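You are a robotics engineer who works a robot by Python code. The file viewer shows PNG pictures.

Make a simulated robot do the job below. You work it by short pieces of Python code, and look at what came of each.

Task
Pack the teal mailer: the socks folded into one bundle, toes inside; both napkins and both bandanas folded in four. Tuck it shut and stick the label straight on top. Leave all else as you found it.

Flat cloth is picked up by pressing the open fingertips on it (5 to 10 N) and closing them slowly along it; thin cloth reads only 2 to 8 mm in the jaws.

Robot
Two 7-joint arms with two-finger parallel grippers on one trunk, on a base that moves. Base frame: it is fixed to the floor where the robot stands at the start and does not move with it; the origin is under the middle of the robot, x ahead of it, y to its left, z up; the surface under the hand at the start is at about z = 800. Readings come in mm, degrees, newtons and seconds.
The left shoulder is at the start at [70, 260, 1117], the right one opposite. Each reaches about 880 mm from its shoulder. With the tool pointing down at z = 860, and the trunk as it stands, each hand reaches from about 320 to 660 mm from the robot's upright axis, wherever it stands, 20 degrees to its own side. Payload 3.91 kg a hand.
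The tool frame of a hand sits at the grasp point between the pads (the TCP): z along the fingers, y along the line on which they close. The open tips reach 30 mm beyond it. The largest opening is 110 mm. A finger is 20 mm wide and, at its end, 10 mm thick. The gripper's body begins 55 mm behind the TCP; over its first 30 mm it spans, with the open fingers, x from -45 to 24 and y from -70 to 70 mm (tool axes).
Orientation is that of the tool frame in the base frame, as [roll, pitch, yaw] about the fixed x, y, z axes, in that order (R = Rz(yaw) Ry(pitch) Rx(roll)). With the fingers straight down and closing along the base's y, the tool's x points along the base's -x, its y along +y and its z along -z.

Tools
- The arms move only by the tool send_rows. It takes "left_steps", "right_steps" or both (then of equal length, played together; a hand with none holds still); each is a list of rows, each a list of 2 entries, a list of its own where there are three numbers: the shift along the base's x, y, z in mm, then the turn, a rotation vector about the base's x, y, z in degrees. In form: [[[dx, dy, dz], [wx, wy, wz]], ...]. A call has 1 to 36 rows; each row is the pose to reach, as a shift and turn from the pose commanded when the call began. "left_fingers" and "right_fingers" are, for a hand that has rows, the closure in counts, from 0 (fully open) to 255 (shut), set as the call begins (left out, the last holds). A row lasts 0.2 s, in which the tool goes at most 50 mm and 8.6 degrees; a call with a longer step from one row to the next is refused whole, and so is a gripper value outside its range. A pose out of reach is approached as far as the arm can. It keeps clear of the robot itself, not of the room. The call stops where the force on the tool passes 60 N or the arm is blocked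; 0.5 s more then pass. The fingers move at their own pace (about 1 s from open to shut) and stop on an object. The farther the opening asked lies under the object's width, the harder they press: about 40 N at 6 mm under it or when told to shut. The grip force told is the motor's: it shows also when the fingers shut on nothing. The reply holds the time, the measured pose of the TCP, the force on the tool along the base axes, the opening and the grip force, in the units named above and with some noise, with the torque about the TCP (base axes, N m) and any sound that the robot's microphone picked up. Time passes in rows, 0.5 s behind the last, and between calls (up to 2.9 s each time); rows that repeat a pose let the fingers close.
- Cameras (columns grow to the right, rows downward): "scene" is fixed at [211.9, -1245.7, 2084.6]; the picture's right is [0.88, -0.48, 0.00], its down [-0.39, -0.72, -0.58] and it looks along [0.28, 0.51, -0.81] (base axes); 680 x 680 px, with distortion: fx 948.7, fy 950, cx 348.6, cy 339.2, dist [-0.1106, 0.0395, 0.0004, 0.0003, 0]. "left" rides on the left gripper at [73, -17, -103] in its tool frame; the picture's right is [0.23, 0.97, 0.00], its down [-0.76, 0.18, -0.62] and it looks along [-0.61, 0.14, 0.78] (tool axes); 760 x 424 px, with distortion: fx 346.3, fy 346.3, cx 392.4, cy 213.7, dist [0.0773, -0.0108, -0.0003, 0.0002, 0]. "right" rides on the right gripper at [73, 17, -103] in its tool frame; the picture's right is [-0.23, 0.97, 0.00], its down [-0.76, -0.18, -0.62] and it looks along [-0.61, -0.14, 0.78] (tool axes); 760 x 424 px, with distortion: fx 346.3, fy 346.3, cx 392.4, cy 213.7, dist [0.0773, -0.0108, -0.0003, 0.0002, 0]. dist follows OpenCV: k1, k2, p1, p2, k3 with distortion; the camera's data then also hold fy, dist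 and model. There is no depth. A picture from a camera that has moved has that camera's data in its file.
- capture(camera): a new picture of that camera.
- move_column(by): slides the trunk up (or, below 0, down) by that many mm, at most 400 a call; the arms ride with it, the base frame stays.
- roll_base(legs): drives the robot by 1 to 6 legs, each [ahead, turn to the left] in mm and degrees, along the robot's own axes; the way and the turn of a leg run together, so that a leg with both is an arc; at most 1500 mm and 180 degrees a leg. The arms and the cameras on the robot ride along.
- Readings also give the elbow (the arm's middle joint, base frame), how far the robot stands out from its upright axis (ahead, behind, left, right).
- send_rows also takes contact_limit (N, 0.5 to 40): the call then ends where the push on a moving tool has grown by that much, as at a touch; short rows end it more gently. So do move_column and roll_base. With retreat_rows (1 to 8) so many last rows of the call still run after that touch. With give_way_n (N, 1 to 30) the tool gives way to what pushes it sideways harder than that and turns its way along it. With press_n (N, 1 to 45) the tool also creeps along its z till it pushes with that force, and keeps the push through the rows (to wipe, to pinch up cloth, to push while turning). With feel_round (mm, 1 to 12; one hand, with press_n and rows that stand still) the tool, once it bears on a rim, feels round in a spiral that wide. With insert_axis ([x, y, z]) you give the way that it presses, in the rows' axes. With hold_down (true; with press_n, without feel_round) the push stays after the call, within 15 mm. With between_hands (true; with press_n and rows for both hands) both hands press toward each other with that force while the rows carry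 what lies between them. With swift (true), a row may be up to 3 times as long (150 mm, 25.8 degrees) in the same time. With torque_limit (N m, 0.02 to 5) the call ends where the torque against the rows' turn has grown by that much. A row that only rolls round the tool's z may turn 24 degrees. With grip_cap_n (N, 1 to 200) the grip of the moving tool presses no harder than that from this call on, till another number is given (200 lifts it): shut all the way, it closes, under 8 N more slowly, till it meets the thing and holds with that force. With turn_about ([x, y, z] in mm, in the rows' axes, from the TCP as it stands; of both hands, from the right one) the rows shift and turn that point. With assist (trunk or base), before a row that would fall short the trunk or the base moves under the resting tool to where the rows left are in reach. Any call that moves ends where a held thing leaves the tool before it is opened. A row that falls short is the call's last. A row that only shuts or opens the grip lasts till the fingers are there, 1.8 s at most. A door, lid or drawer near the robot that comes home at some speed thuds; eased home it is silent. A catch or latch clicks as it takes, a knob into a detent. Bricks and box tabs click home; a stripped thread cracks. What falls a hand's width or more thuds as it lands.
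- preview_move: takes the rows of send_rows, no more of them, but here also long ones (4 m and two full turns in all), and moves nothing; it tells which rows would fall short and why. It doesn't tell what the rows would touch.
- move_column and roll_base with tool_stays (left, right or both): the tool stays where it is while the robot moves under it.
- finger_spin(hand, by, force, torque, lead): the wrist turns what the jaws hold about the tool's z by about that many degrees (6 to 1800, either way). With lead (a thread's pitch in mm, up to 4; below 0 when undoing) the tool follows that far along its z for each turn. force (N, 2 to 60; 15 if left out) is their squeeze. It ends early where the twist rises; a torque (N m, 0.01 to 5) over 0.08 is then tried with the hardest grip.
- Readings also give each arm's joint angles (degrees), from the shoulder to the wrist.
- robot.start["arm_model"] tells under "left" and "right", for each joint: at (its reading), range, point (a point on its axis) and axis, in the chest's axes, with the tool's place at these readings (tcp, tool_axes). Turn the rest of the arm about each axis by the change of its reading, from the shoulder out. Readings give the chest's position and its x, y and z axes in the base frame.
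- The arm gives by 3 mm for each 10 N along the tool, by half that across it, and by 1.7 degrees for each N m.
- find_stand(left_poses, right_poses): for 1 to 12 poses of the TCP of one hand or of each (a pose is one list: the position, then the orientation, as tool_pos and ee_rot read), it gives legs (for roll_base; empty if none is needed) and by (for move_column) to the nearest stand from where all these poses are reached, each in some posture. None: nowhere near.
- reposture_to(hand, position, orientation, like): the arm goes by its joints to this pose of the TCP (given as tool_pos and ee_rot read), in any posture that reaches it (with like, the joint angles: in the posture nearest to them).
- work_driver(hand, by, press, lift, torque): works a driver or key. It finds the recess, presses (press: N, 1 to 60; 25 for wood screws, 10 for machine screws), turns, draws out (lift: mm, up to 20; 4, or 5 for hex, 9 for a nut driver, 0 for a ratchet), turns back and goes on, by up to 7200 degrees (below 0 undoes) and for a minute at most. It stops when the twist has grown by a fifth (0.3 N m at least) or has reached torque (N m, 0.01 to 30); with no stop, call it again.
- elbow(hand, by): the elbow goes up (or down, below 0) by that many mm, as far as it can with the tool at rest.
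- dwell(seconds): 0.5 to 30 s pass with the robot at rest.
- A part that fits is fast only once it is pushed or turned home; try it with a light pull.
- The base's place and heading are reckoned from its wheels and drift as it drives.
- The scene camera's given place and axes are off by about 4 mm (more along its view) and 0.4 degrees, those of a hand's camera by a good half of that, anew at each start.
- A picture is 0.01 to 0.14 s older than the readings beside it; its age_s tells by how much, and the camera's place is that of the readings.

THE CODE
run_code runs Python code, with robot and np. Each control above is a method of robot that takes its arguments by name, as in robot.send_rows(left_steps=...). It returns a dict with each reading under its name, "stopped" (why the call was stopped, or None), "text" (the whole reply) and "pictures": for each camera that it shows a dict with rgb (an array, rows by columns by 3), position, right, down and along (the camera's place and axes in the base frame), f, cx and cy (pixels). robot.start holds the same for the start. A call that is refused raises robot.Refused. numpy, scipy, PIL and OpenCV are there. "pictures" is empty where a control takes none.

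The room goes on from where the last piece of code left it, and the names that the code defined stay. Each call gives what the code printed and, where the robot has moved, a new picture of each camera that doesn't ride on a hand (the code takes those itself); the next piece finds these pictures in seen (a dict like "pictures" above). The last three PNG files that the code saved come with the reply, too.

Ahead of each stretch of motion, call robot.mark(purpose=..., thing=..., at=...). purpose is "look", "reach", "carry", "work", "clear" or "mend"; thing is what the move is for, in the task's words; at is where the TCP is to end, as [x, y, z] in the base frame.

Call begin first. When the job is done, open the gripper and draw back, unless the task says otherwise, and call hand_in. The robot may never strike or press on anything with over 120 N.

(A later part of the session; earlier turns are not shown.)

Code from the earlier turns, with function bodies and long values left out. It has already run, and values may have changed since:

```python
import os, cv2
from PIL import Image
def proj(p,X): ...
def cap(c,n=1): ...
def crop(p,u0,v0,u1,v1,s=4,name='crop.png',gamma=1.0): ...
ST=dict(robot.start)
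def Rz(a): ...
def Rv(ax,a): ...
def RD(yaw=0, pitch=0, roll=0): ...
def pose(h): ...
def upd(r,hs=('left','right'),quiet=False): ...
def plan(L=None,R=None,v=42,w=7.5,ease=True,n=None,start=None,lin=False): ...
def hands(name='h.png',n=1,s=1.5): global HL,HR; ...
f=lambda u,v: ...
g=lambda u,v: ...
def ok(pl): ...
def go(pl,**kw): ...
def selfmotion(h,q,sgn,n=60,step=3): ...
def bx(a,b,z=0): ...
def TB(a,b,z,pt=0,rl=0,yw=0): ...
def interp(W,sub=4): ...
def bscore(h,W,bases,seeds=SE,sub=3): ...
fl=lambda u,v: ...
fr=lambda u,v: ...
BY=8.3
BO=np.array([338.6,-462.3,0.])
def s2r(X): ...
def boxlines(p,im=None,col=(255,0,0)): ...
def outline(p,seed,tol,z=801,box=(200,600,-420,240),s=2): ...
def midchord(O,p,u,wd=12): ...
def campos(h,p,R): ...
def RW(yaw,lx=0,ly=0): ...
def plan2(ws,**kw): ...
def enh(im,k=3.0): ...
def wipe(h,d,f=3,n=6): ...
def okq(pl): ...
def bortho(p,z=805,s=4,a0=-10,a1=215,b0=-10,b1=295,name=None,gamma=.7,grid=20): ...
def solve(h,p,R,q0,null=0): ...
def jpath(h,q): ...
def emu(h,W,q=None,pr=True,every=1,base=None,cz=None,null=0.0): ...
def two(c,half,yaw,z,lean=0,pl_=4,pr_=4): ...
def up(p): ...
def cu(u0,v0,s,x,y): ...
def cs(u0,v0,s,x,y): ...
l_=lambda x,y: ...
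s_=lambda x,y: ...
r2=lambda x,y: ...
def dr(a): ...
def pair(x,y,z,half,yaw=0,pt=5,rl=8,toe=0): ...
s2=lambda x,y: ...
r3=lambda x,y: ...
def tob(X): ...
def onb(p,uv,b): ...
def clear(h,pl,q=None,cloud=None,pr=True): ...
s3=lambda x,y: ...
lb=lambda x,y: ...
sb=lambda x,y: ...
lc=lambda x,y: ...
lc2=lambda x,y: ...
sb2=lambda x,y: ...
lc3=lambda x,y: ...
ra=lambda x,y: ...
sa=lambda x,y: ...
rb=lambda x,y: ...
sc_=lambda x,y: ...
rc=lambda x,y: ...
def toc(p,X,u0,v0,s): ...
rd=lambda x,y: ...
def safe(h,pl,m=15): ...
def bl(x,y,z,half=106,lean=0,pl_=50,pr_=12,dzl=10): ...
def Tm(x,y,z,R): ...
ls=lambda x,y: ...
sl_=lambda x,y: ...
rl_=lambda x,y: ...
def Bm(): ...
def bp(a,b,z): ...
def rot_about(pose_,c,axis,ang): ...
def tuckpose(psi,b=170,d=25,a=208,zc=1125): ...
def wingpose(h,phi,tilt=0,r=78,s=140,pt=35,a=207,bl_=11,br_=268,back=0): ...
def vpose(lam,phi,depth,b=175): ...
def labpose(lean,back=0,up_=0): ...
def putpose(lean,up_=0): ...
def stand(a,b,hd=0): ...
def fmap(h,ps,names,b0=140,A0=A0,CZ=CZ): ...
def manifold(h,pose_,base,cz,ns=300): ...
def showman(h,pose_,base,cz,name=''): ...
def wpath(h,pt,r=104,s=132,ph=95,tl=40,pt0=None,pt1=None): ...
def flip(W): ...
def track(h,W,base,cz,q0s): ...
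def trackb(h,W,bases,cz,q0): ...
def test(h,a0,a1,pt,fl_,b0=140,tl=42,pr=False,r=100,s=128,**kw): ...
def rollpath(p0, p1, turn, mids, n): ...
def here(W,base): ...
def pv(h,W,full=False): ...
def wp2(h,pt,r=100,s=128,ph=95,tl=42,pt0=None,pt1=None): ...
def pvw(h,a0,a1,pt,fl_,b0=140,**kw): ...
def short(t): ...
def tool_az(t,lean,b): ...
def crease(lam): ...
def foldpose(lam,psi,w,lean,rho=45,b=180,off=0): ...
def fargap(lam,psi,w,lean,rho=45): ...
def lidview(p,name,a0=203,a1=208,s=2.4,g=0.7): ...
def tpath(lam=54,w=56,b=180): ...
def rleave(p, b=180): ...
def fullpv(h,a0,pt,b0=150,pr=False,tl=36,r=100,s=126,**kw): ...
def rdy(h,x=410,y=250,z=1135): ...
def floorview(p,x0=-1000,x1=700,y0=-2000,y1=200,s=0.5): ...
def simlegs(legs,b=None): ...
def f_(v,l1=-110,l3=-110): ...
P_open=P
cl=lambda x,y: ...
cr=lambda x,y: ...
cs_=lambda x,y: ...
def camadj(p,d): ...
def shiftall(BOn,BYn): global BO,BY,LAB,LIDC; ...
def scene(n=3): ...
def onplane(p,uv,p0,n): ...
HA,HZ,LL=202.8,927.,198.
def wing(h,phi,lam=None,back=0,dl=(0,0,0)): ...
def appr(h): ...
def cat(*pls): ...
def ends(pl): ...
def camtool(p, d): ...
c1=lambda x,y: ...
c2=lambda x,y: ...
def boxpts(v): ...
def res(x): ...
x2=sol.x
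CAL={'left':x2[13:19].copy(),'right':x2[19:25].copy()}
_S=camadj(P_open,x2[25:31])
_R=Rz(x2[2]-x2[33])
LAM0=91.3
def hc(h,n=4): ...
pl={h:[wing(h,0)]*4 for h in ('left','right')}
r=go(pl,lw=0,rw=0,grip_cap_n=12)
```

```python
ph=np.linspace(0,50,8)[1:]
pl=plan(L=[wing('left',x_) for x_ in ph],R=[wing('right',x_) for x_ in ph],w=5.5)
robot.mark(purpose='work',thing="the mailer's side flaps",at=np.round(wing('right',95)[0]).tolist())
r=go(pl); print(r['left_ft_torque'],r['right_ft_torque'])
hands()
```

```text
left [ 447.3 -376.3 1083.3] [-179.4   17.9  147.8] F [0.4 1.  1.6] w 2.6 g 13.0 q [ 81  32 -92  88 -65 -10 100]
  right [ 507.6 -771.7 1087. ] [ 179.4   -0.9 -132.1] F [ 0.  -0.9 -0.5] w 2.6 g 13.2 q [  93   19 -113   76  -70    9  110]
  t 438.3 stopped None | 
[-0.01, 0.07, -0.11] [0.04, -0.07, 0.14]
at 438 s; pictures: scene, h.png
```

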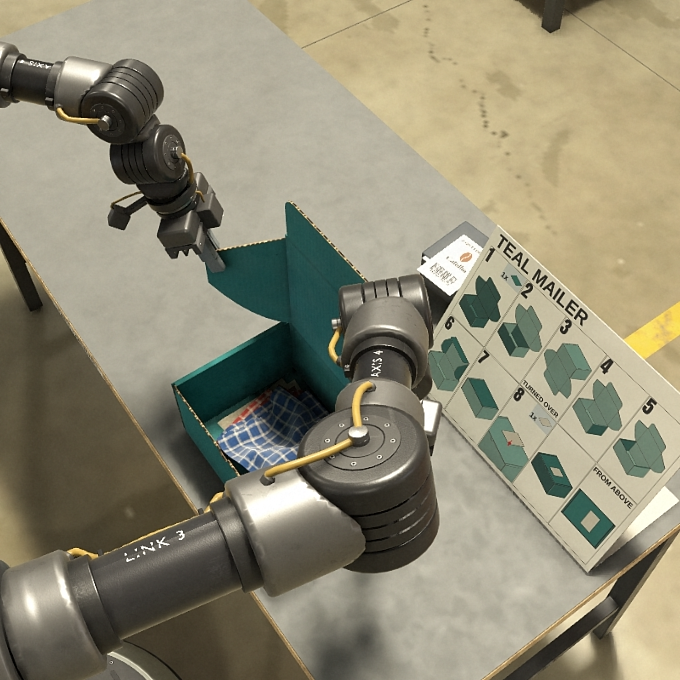

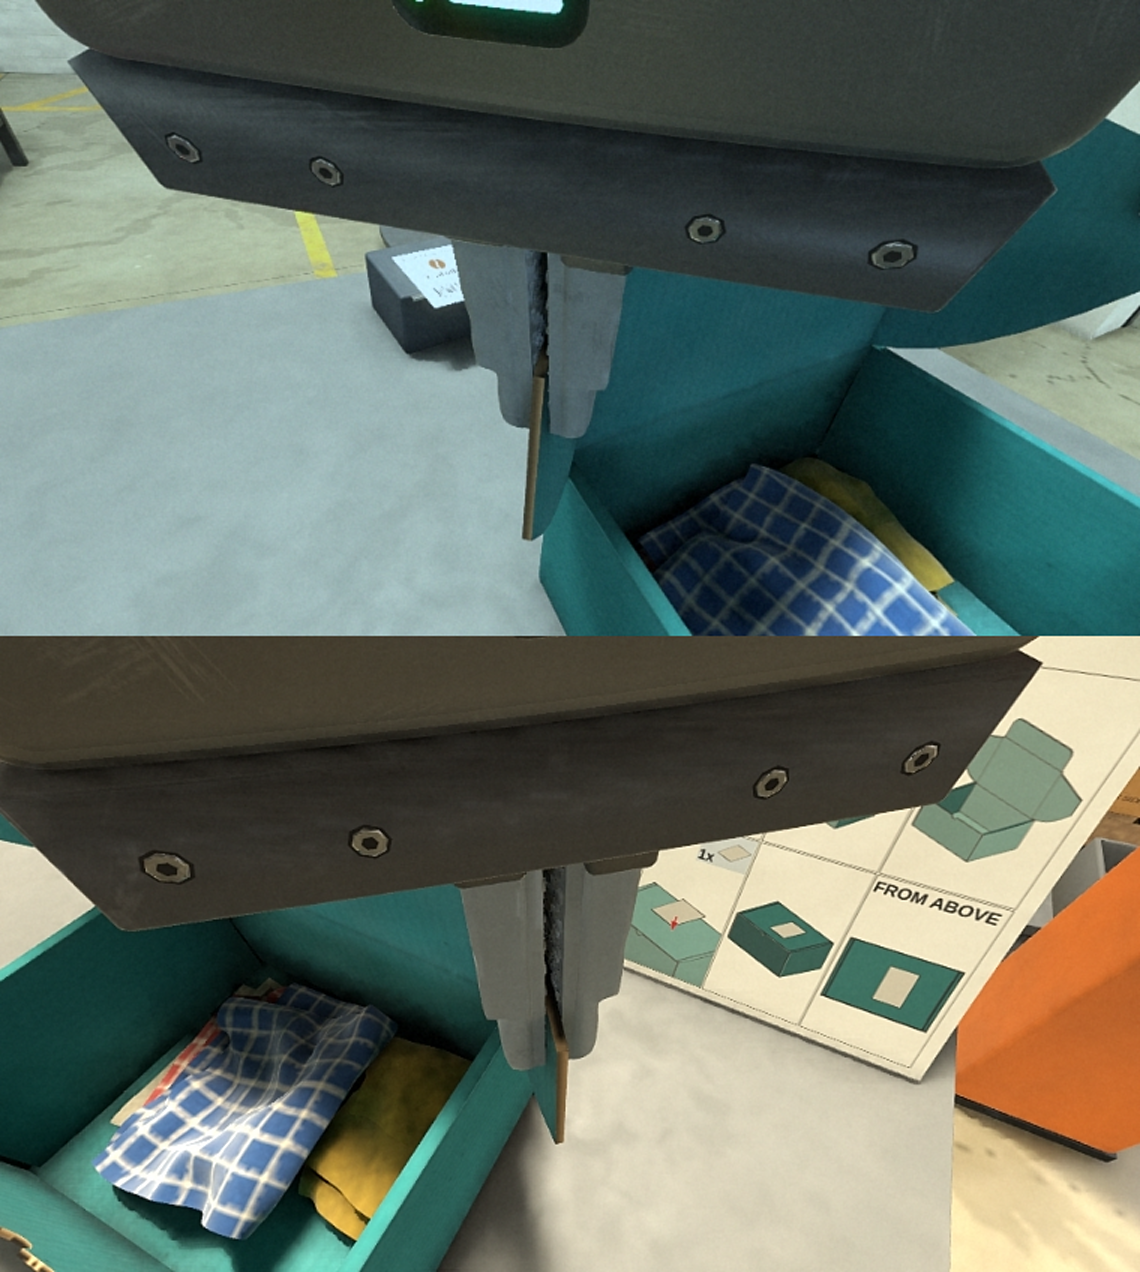

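```python
ph=np.linspace(50,95,8)[1:]
pl=plan(L=[wing('left',x_) for x_ in ph],R=[wing('right',x_) for x_ in ph],w=5.5)
print(okq(pl))
r=go(pl); print(r['left_ft_torque'],r['right_ft_torque'])
hands()
for h in ('left','right'): print(h,(pose(h)[0]-wing(h,95)[0]).round(1), short(pv(h,[wing(h,95,l) for l in np.linspace(LAM0,54,9)[1:]])))
```

```text
OK
  left [ 432.9 -459.7 1083.6] [ 180.    18.  -167.1] F [-0.2  1.8  1.1] w 2.6 g 12.8 q [  86   16 -102   92  -74  -22  168]
  right [ 476.  -701.5 1087.3] [-179.9   -1.2 -177.3] F [ 0.9 -1.8 -0.9] w 2.6 g 13.3 q [  90   12 -106   76  -74    5  162]
  t 440.8 stopped None | 
[-0.05, -0.04, -0.01] [0.0, 0.04, -0.03]
left [-0.   0.3 -0.2] 3,4,5 j5, 7 8/2
right [0.6 0.2 0.1] 4,5,6,7,8 j5, 7 12/4
at 441 s; pictures: scene, h.png
```

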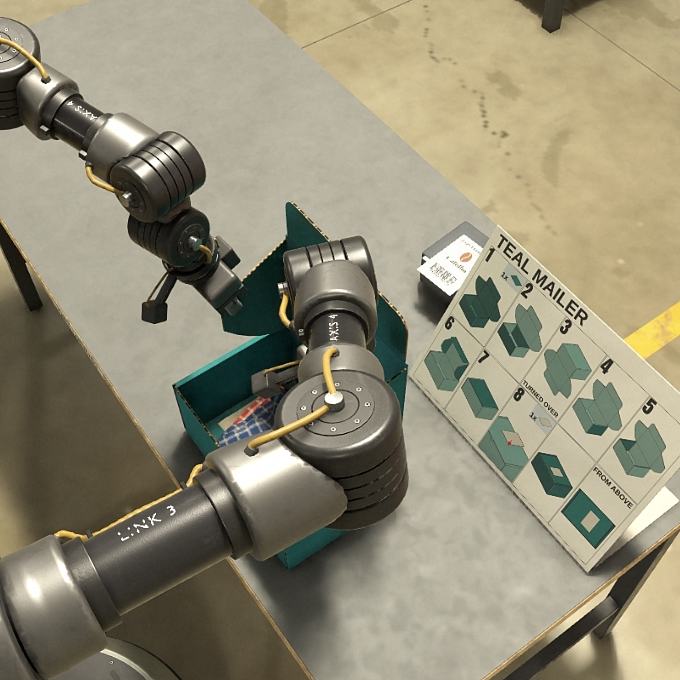

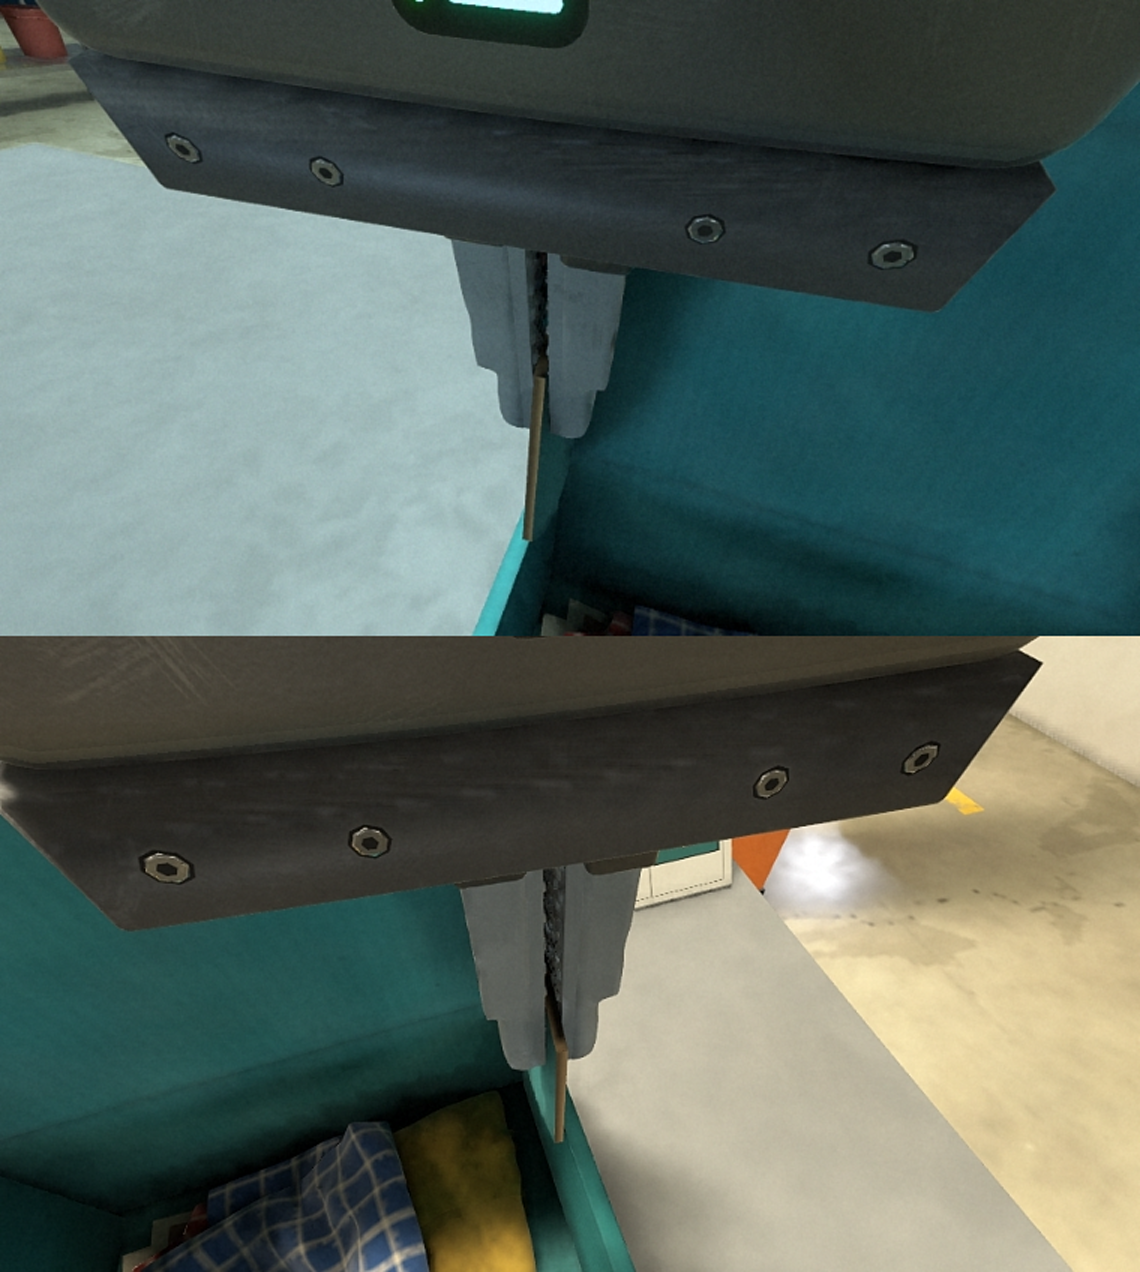

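```python
PSI=108; RHO=42; LAM1=53
def tpath(lam=LAM1,w=54,b=185):
    l0=90-lam-(180-PSI)/2
    F=[foldpose(lam,0,w,10,RHO,b,off=22)]+[foldpose(lam,p,w,10+(l0-10)*p/PSI,RHO,b) for p in (0,36,72,PSI)]
    F+=[foldpose(l,PSI,w,90-l-(180-PSI)/2,RHO,b) for l in (36,17)]
    F+=[tool_az([10,915],30,b)]
    return F
for psi in (0,20,40,60,80,95,108): print(psi,[round(fargap(LAM1,psi,w,10-9*psi/108,RHO),1) for w in (52,54,56,60)])
b=ST['robot x, y, heading']
for d in (60,75,90,105,120):
    o=[]
    for h in ('left','right'):
        W=[wing(h,95)]+[wing(h,95,l) for l in np.linspace(LAM0,LAM1,7)[1:]]
        W+=(rleave(W[-1])+tpath()) if h=='right' else [wing(h,95,LAM1,back=40)]
        sh=d*np.r_[dr(b[2]),0]; W=[(pose(h)[0]+sh/2,pose(h)[1])]+[(p+sh,R) for p,R in W]
        E=emu(h,interp([pose(h)]+W,4),pr=False)
        o.append('%-24s'%short(pv(h,W))+' e%.0f q5 %.0f q6 %.0f q4 %.0f q7 %.0f'%(E[:,7].max(),E[:,4].min(),E[:,5].min(),E[:,3].min(),E[:,6].max()))
    print(d,' | '.join(o))
```

```text
0 [np.float64(53.5), np.float64(55.3), np.float64(57.1), np.float64(60.6)]
20 [np.float64(37.9), np.float64(39.6), np.float64(41.4), np.float64(44.9)]
40 [np.float64(23.2), np.float64(24.9), np.float64(26.6), np.float64(30.1)]
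60 [np.float64(11.1), np.float64(12.8), np.float64(14.5), np.float64(17.9)]
80 [np.float64(2.9), np.float64(4.6), np.float64(6.3), np.float64(9.6)]
95 [np.float64(-0.0), np.float64(1.6), np.float64(3.3), np.float64(6.5)]
108 [np.float64(-0.3), np.float64(1.3), np.float64(3.0), np.float64(6.2)]
60 OK                       e0 q5 -74 q6 -82 q4 74 q7 168 | 9 j5, 7 23/3             e11 q5 -84 q6 -55 q4 52 q7 172
75 OK                       e0 q5 -74 q6 -79 q4 70 q7 168 | 9 j5, 7 6/1              e4 q5 -84 q6 -51 q4 44 q7 172
90 OK                       e0 q5 -74 q6 -76 q4 65 q7 168 | OK                       e0 q5 -84 q6 -49 q4 33 q7 172
105 OK                       e0 q5 -74 q6 -74 q4 59 q7 168 | OK                       e0 q5 -83 q6 -57 q4 19 q7 169
120 OK                       e0 q5 -74 q6 -71 q4 53 q7 168 | 2,16 j3 4/0              e10 q5 -74 q6 -47 q4 21 q7 172
at 441 s; pictures: scene
```

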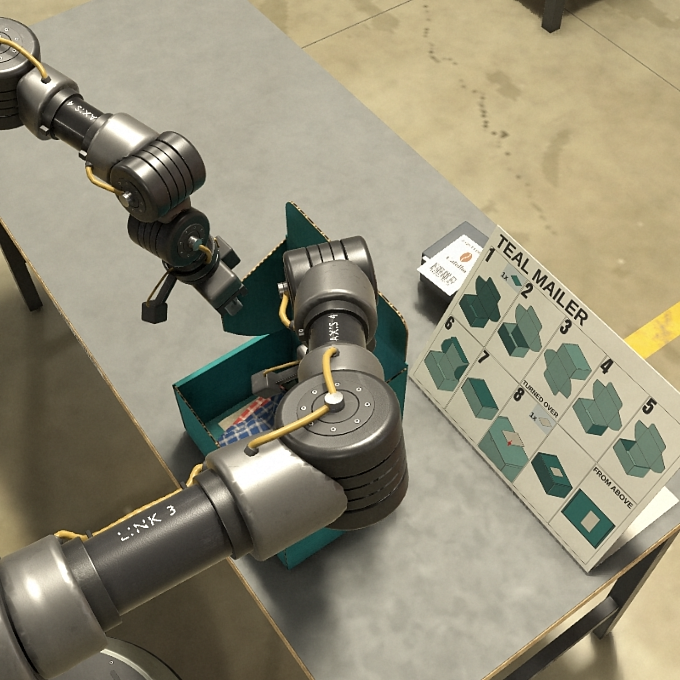

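```python
robot.mark(purpose='work',thing="the mailer's lid",at=np.round(wing('right',95,LAM1)[0]).tolist())
r=upd(robot.roll_base(legs=[[-92,0]],tool_stays='both')); print(ST['robot x, y, heading'],ST['chest position'],r['left_ft_torque'],r['right_ft_torque'])
hands(n=3)
for h in ('left','right'): print(h,(pose(h)[0]-wing(h,95)[0]).round(1), short(pv(h,[wing(h,95,l) for l in np.linspace(LAM0,LAM1,9)[1:]])))
```

```text
left [ 432.1 -460.2 1083.3] [ 179.9   17.9 -167.2] F [-1.1  1.3  0.6] w 2.6 g 13.2 q [  86   10 -102   65  -67  -14  148]
  right [ 474.9 -701.8 1087.2] [-179.9   -1.7 -177.7] F [ 0.1 -1.3 -1. ] w 2.6 g 13.1 q [  88   -6 -121   30  -73   27  137]
  t 443.4 stopped None | 
[-203.5, -694.6, 9.9] [-202.7, -693.8, 1424.9] [-0.07, 0.0, -0.03] [0.01, 0.16, 0.0]
left [-0.8 -0.2 -0.5] OK
right [-0.5 -0.1 -0. ] OK
at 443 s; pictures: scene, h.png
```

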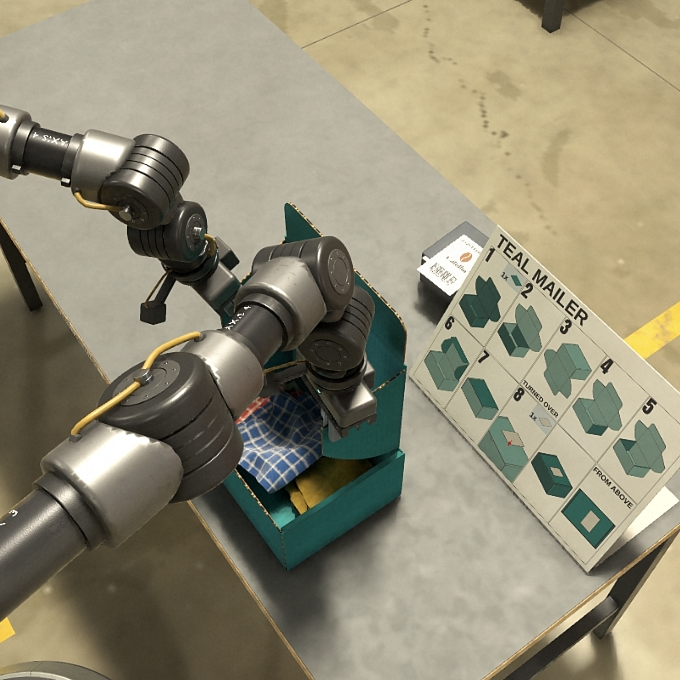

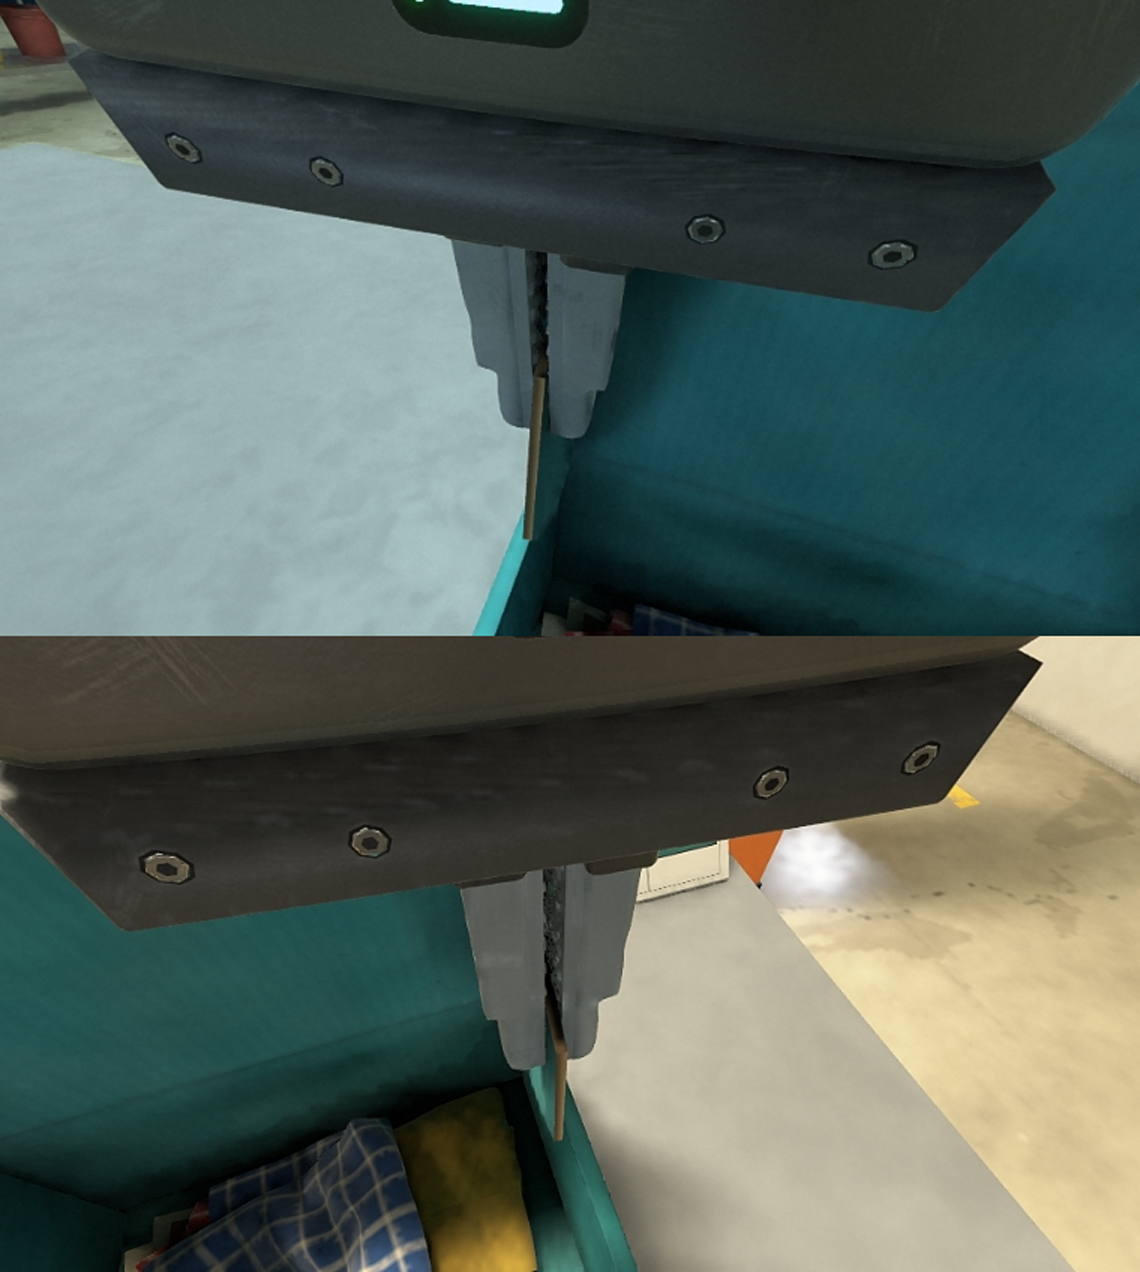

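```python
ls=np.linspace(LAM0,LAM1,9)[1:]
pl=plan(L=[wing('left',95,l) for l in ls],R=[wing('right',95,l) for l in ls],w=3.2)
r=go(pl,contact_limit=8); print(r['left_ft_torque'],r['right_ft_torque'])
hands(n=3)
for h in ('left','right'): print(h,(pose(h)[0]-wing(h,95,LAM1)[0]).round(1))
```

```text
left [ 359.4 -470.4  985.2] [-174.6   55.8 -163.7] F [0.1 2.1 2.1] w 2.6 g 13.1 q [  74   17 -127   94  -13  -70  141]
  right [ 396.4 -712.8  993.3] [ 176.2   36.9 -178.8] F [ 0.  -1.7  0.5] w 2.6 g 12.7 q [  71   19 -104   92  -55  -53  160]
  t 448.9 stopped None | 
[-0.02, -0.11, -0.14] [0.15, 0.08, 0.05]
left [ 0.2 -0.5  0.7]
right [-1.1 -0.6  0.1]
at 449 s; pictures: scene, h.png
```

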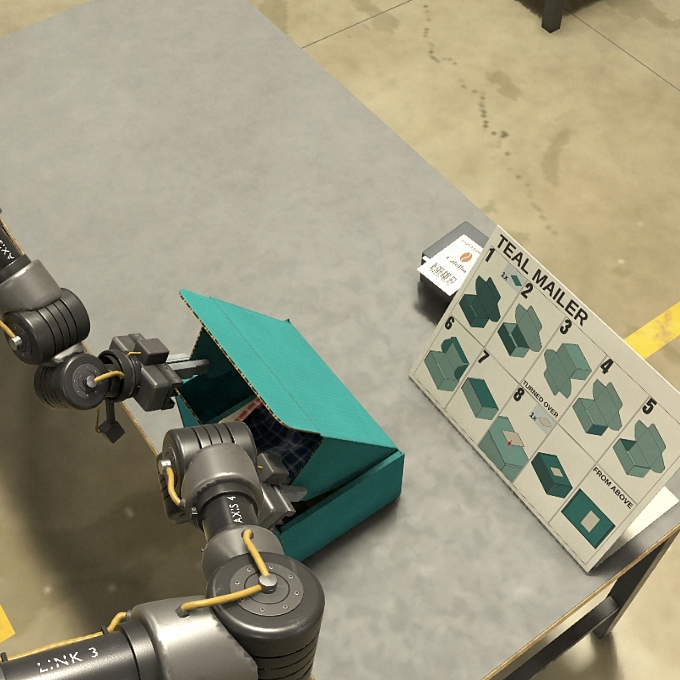

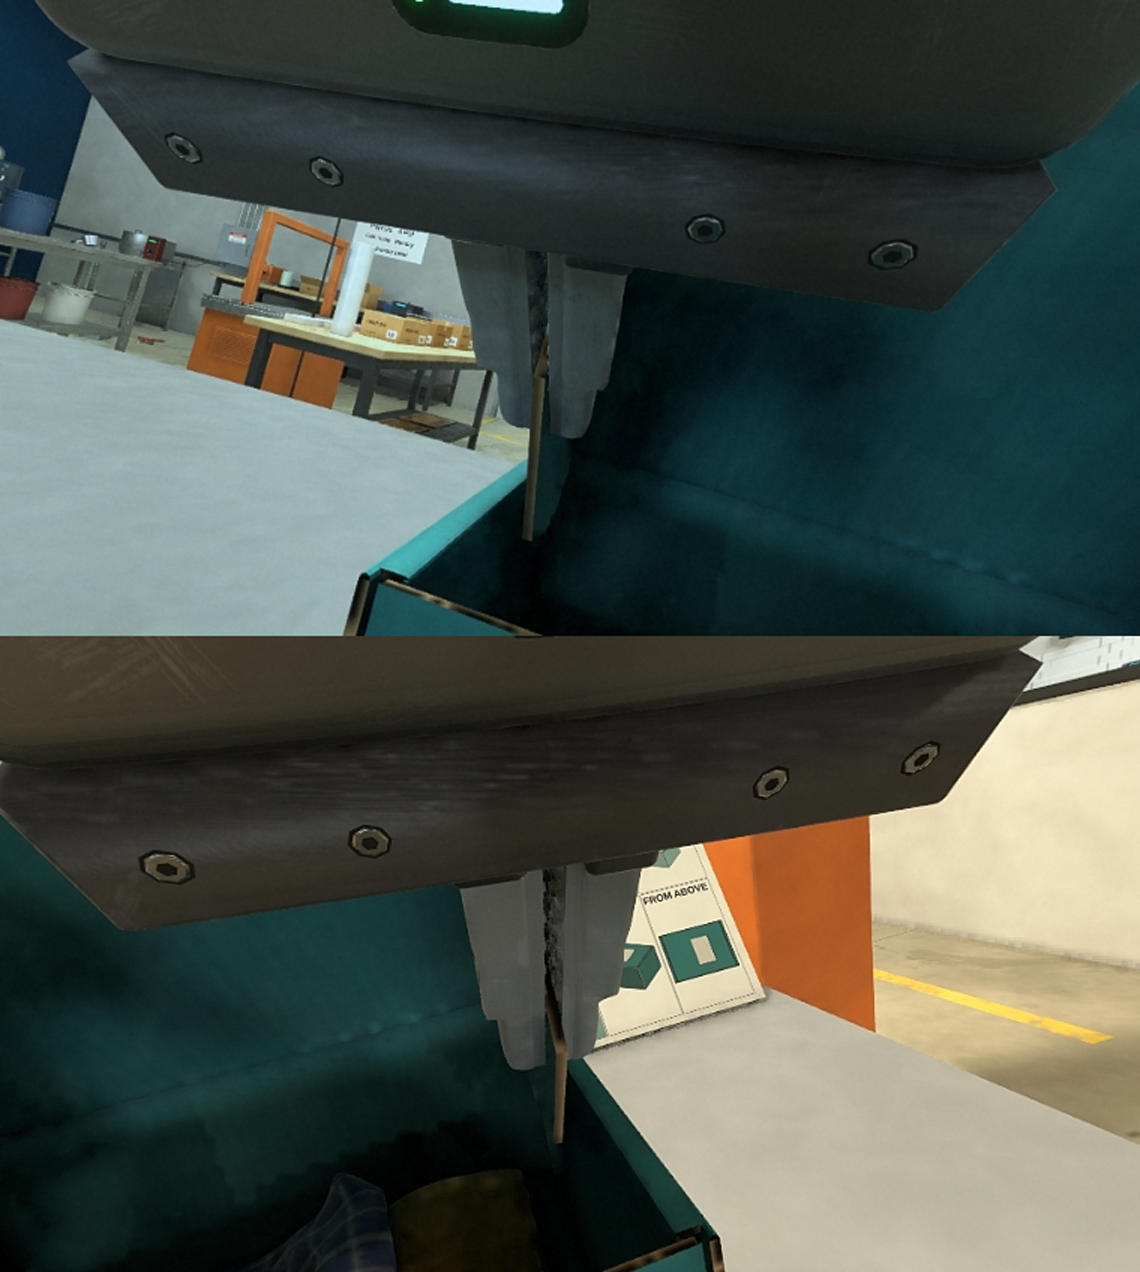

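```python
def lidmodel(lam,psi):
    C=crease(lam); Tt=C+75*dr(180-lam+psi); g=lambda p,b:bx(p[0],b,p[1]); H=np.array([HA,HZ]); Tm_=C+60*dr(180-lam+psi)
    E=[(g(H,12),g(C,12)),(g(H,274.5),g(C,274.5)),(g(C,12),g(C,274.5)),(g(C,16),g(Tm_,16)),(g(C,270.5),g(Tm_,270.5)),(g(Tt,33),g(Tt,254))]
    D,W=204.3,286.6
    E+=[(bx(0,0,927),bx(D,0,927)),(bx(0,W,927),bx(D,W,927)),(bx(0,0,927),bx(0,W,927)),(bx(D,W,927),bx(D,W,800)),(bx(0,W,927),bx(0,W,800)),(bx(0,0,927),bx(0,0,800)),(bx(0,W,800),bx(D,W,800))]
    return E
def over(p,E,u0,v0,u1,v1,s=4,name='o.png',g=0.7,upr=False):
    im=crop(up(p) if upr else p,u0,v0,u1,v1,s,None,g).copy()
    for A,B in E:
        X=np.array([A*(1-t)+B*t for t in np.linspace(0,1,14)]); X=X[((X-p['position'])@p['along'])>25]
        if len(X)==0: continue
        for u,v in proj(p,X):
            if upr: u,v=759-u,423-v
            if abs(u)<3000 and abs(v)<3000: cv2.circle(im,(int((u-u0+.5)*s),int((v-v0+.5)*s)),2,(255,0,0),-1)
    Image.fromarray(im).save(name)
P=scene(6); over(P,lidmodel(LAM1,0),100,270,430,590)
```

```text
at 449 s; pictures: o.png
```

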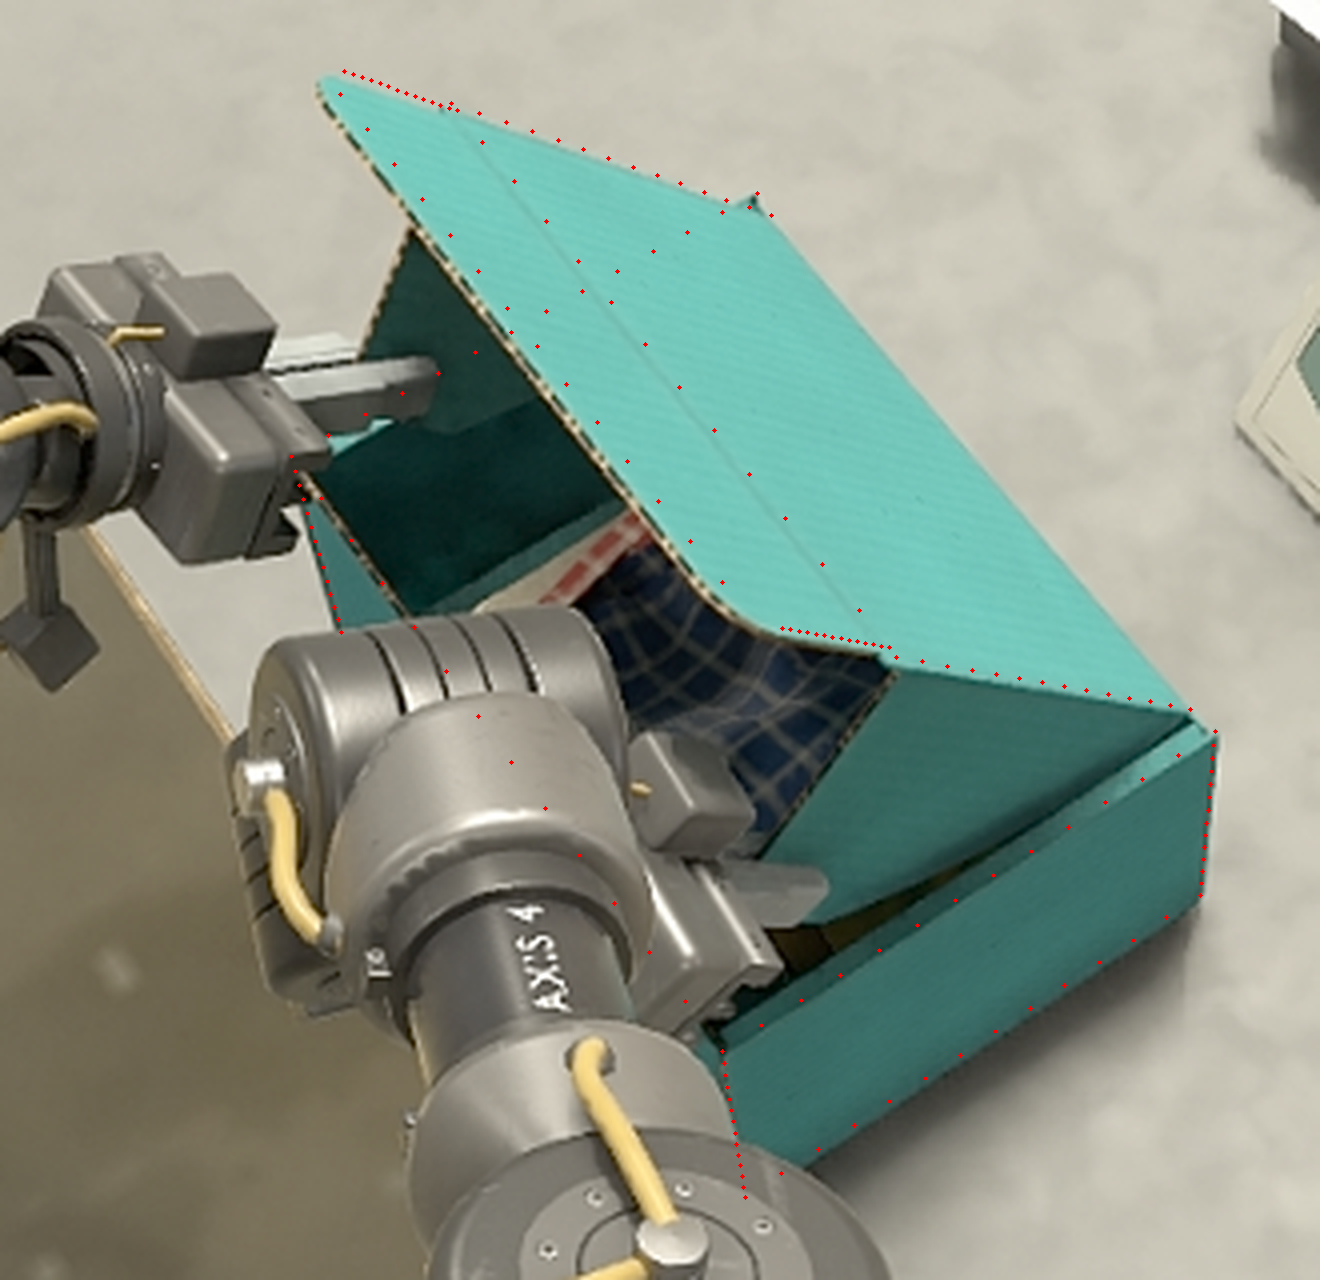

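```python
TL=79
def cloud(lam,psi,wings=True,lid=True,tuck=True,box=True):
    C=crease(lam); H=np.array([HA,HZ]); o=[]; u=dr(180-lam); n=dr(270-lam)
    if lid: o+=[(*(H+s*u),b) for s in np.arange(0,199,6) for b in np.linspace(12,274.5,44)]
    if tuck: o+=[(*(C+s*dr(180-lam+psi)),b) for s in np.linspace(0,TL,15) for b in np.linspace(16,270.5,44)]
    if wings: o+=[(*(H+s*u+r*n),b) for r in np.linspace(0,117,21) for s in np.arange(0.0063*r*r,192-.36*r,5) for b in (12,274.5)]
    if box: o+=[(a,z,b) for a in np.linspace(0,204,35) for b in (0,286.6) for z in (927,900,870,840)]+[(a,z,b) for a in (0,204) for b in np.linspace(0,286,48) for z in (929,900,870,840)]
    o=np.array(o); return BO+o[:,:1]*np.r_[dr(BY),0]+o[:,2:]*np.r_[dr(BY-90),0]+o[:,1:2]*np.array([0,0,1.])
def fclear(W,w,cl_):
    out=[]
    for p,R in W:
        C=(cl_-p)@R; d=[]
        for sg in (1,-1):
            Cs=C*[1,sg,1]; dd=[np.linalg.norm(np.maximum(0,np.maximum(np.array(lo)-Cs,Cs-np.array(hi))),axis=1).min() for lo,hi in (([-10,w/2,-55],[10,w/2+10,30]),([-10,w/2,-55],[10,w/2+18,10]))]; d.append(min(dd))
        out.append(d)
    return np.array(out)
F=tpath(b=172); p0=pose('right'); t=tob(p0[0]+30*p0[1][:,2])
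Wr=[Tm(*bp(t[0]-22,t[1]+3,t[2]+45),Rv(Bm()[:,1],3)@p0[1]),Tm(*bp(t[0]-45,t[1]+8,1085),RD(BY+15,20)),Tm(*bp(t[0]-45,255,1160),RD(BY+45,8)),Tm(*bp(50,205,1185),Rv(Bm()[:,1],-9)@RD(BY+75)),F[0]]
pl=plan(R=Wr,v=36); print(len(pl['right']),okq(pl))
D_=interp([p0]+pl['right'],2); cl_=cloud(LAM1,2)
o=clear('right',{'right':D_},cloud=cl_); print(np.c_[tob(np.array([p+30*R[:,2] for p,R in D_])),o,fclear(D_,54,cl_)].round().astype(int))
```

```text
17 OK
right clear fore,wrist,neck,body,cam [63. 43. 45. 24. 99.] err 0.0
[[  45  267  969   63   44   52   41  107   34   18]
 [  41  267  978   66   43   50   44  115   33   19]
 [  36  268  987   71   44   48   41  124   33   19]
 [  29  269 1003   78   44   45   35  137   32   23]
 [  22  270 1019   87   49   45   30  138   35   31]
 [  17  271 1032   93   51   45   25  135   42   38]
 [  11  273 1046  100   56   48   24  133   50   48]
 [   8  273 1054  105   59   50   24  132   56   52]
 [   5  274 1063  110   63   53   27  131   54   58]
 [   3  274 1071  114   67   56   30  131   52   55]
 [   1  275 1079  120   71   59   35  131   51   51]
 [   0  274 1089  126   77   64   42  131   48   46]
 [  -1  274 1099  132   83   70   49  133   46   41]
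 [  -2  272 1108  139   89   75   57  134   45   36]
 [  -2  271 1118  146   96   82   65  137   44   30]
 [  -2  268 1127  153  102   88   72  139   43   25]
 [  -2  266 1136  160  109   95   80  142   43   20]
 [  -2  263 1144  166  115  101   86  145   44   15]
 [  -1  260 1152  173  122  107   93  148   46   12]
 [   0  256 1157  177  126  112   98  150   47   13]
 [   1  253 1163  182  131  117  103  151   49   18]
 [   5  248 1167  186  135  120  106  151   48   21]
 [   9  243 1171  190  138  123  110  151   48   25]
 [  14  237 1175  192  141  126  113  151   46   29]
 [  20  231 1178  195  143  128  117  151   45   33]
 [  27  224 1181  197  145  130  119  150   42   39]
 [  34  218 1183  198  146  131  121  151   40   45]
 [  43  211 1184  198  146  131  120  150   37   52]
 [  52  203 1185  198  146  132  120  150   35   59]
 [  65  196 1177  190  139  124  110  140   25   65]
 [  77  189 1170  182  132  117  100  131   18   71]
 [  90  183 1158  171  122  108   87  118   18   74]
 [ 102  177 1147  161  113  100   73  107   21   77]
 [ 108  175 1142  157  109   97   67  103   22   78]
 [ 114  172 1136  153  106   94   62   99   23   79]]
at 449 s; pictures: scene
```

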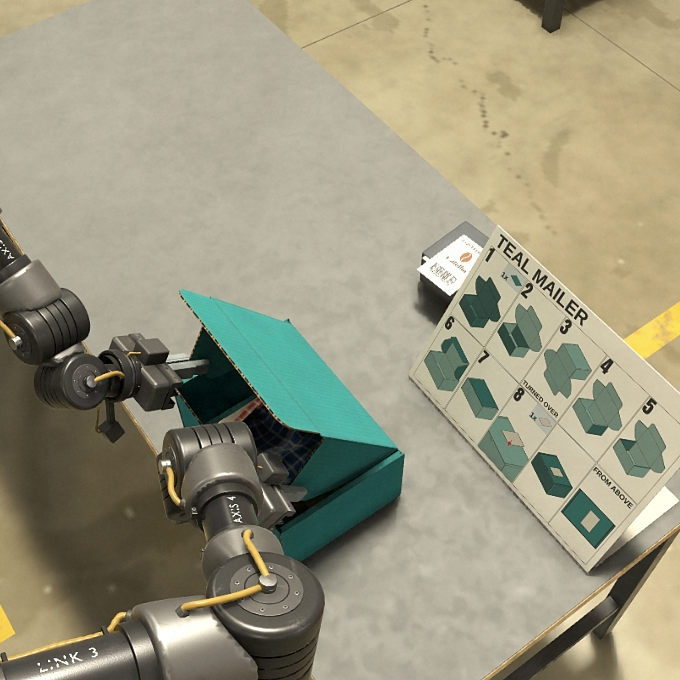

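```python
Wr=[Tm(*bp(t[0]-24,t[1]+3,t[2]+43),Rv(Bm()[:,1],2)@p0[1]),Tm(*bp(t[0]-49,t[1]+10,1085),RD(BY+15,20)),Tm(*bp(t[0]-52,268,1165),RD(BY+42,8)),Tm(*bp(50,210,1188),Rv(Bm()[:,1],-9)@RD(BY+75)),F[0]]
pl=plan(R=Wr,v=38); pl['right']=[p0]*2+pl['right']; pl['left']=[pose('left')]*len(pl['right'])
D_=interp(pl['right'],2); print(okq(pl),clear('right',{'right':D_},cloud=cl_).min(),fclear(D_,54,cl_).min(0))
robot.mark(purpose='reach',thing="the mailer's tuck flap",at=np.round(F[0][0]).tolist())
r=go(pl,rw=54,grip_cap_n=200); print(r['left_ft_torque'])
hands(n=3)
```

```text
right clear fore,wrist,neck,body,cam [63. 44. 48. 29. 99.] err 0.0
OK 28.58931437141267 [18.8 18.3]
  right [ 465.2 -607.6 1166.6] [-170.2    0.2  -82. ] F [-0.2 -0.3  0.1] w 54.5 g 0.1 q [ 100   -9 -121   48  -66   20   63]
  left [ 359.  -470.2  985.2] [-174.8   55.8 -163.8] F [-1.1  1.   1.4] w 2.6 g 13.2 q [  74   17 -127   95  -13  -70  141]
  t 454.2 stopped None | 
[-0.01, 0.02, -0.24]
at 454 s; pictures: scene, h.png
```

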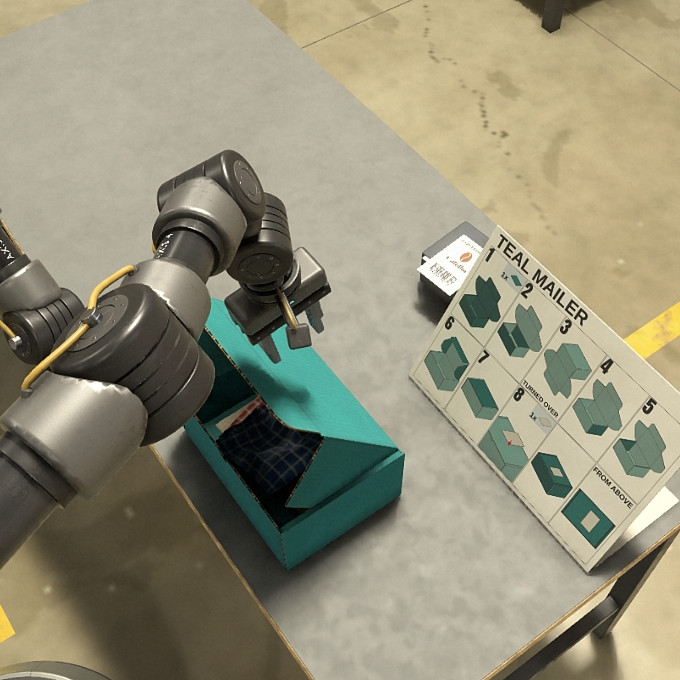

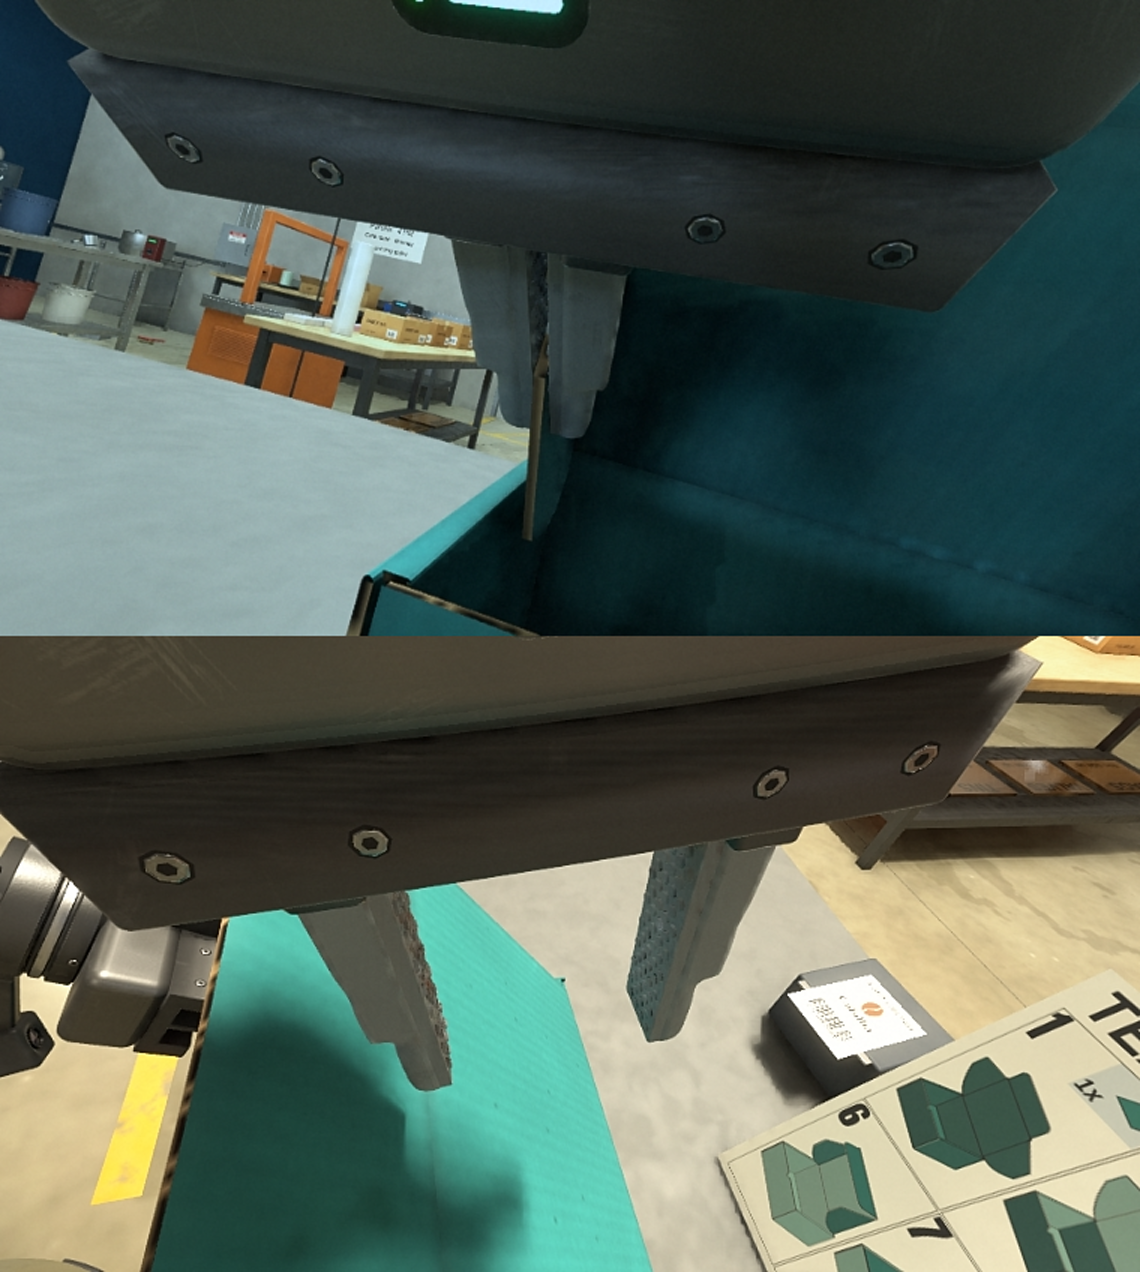

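```python
HR2=hc('right',6); P=scene(6)
over(HR2,lidmodel(LAM1,0),60,140,480,424,3.5,'a.png',1.3,True); over(P,lidmodel(LAM1,0),170,300,430,590,4,'b.png')
crop(up(HR2),490,190,650,320,7,'c.png',1.3)
```

```text
at 454 s; pictures: a.png, b.png, c.png
```

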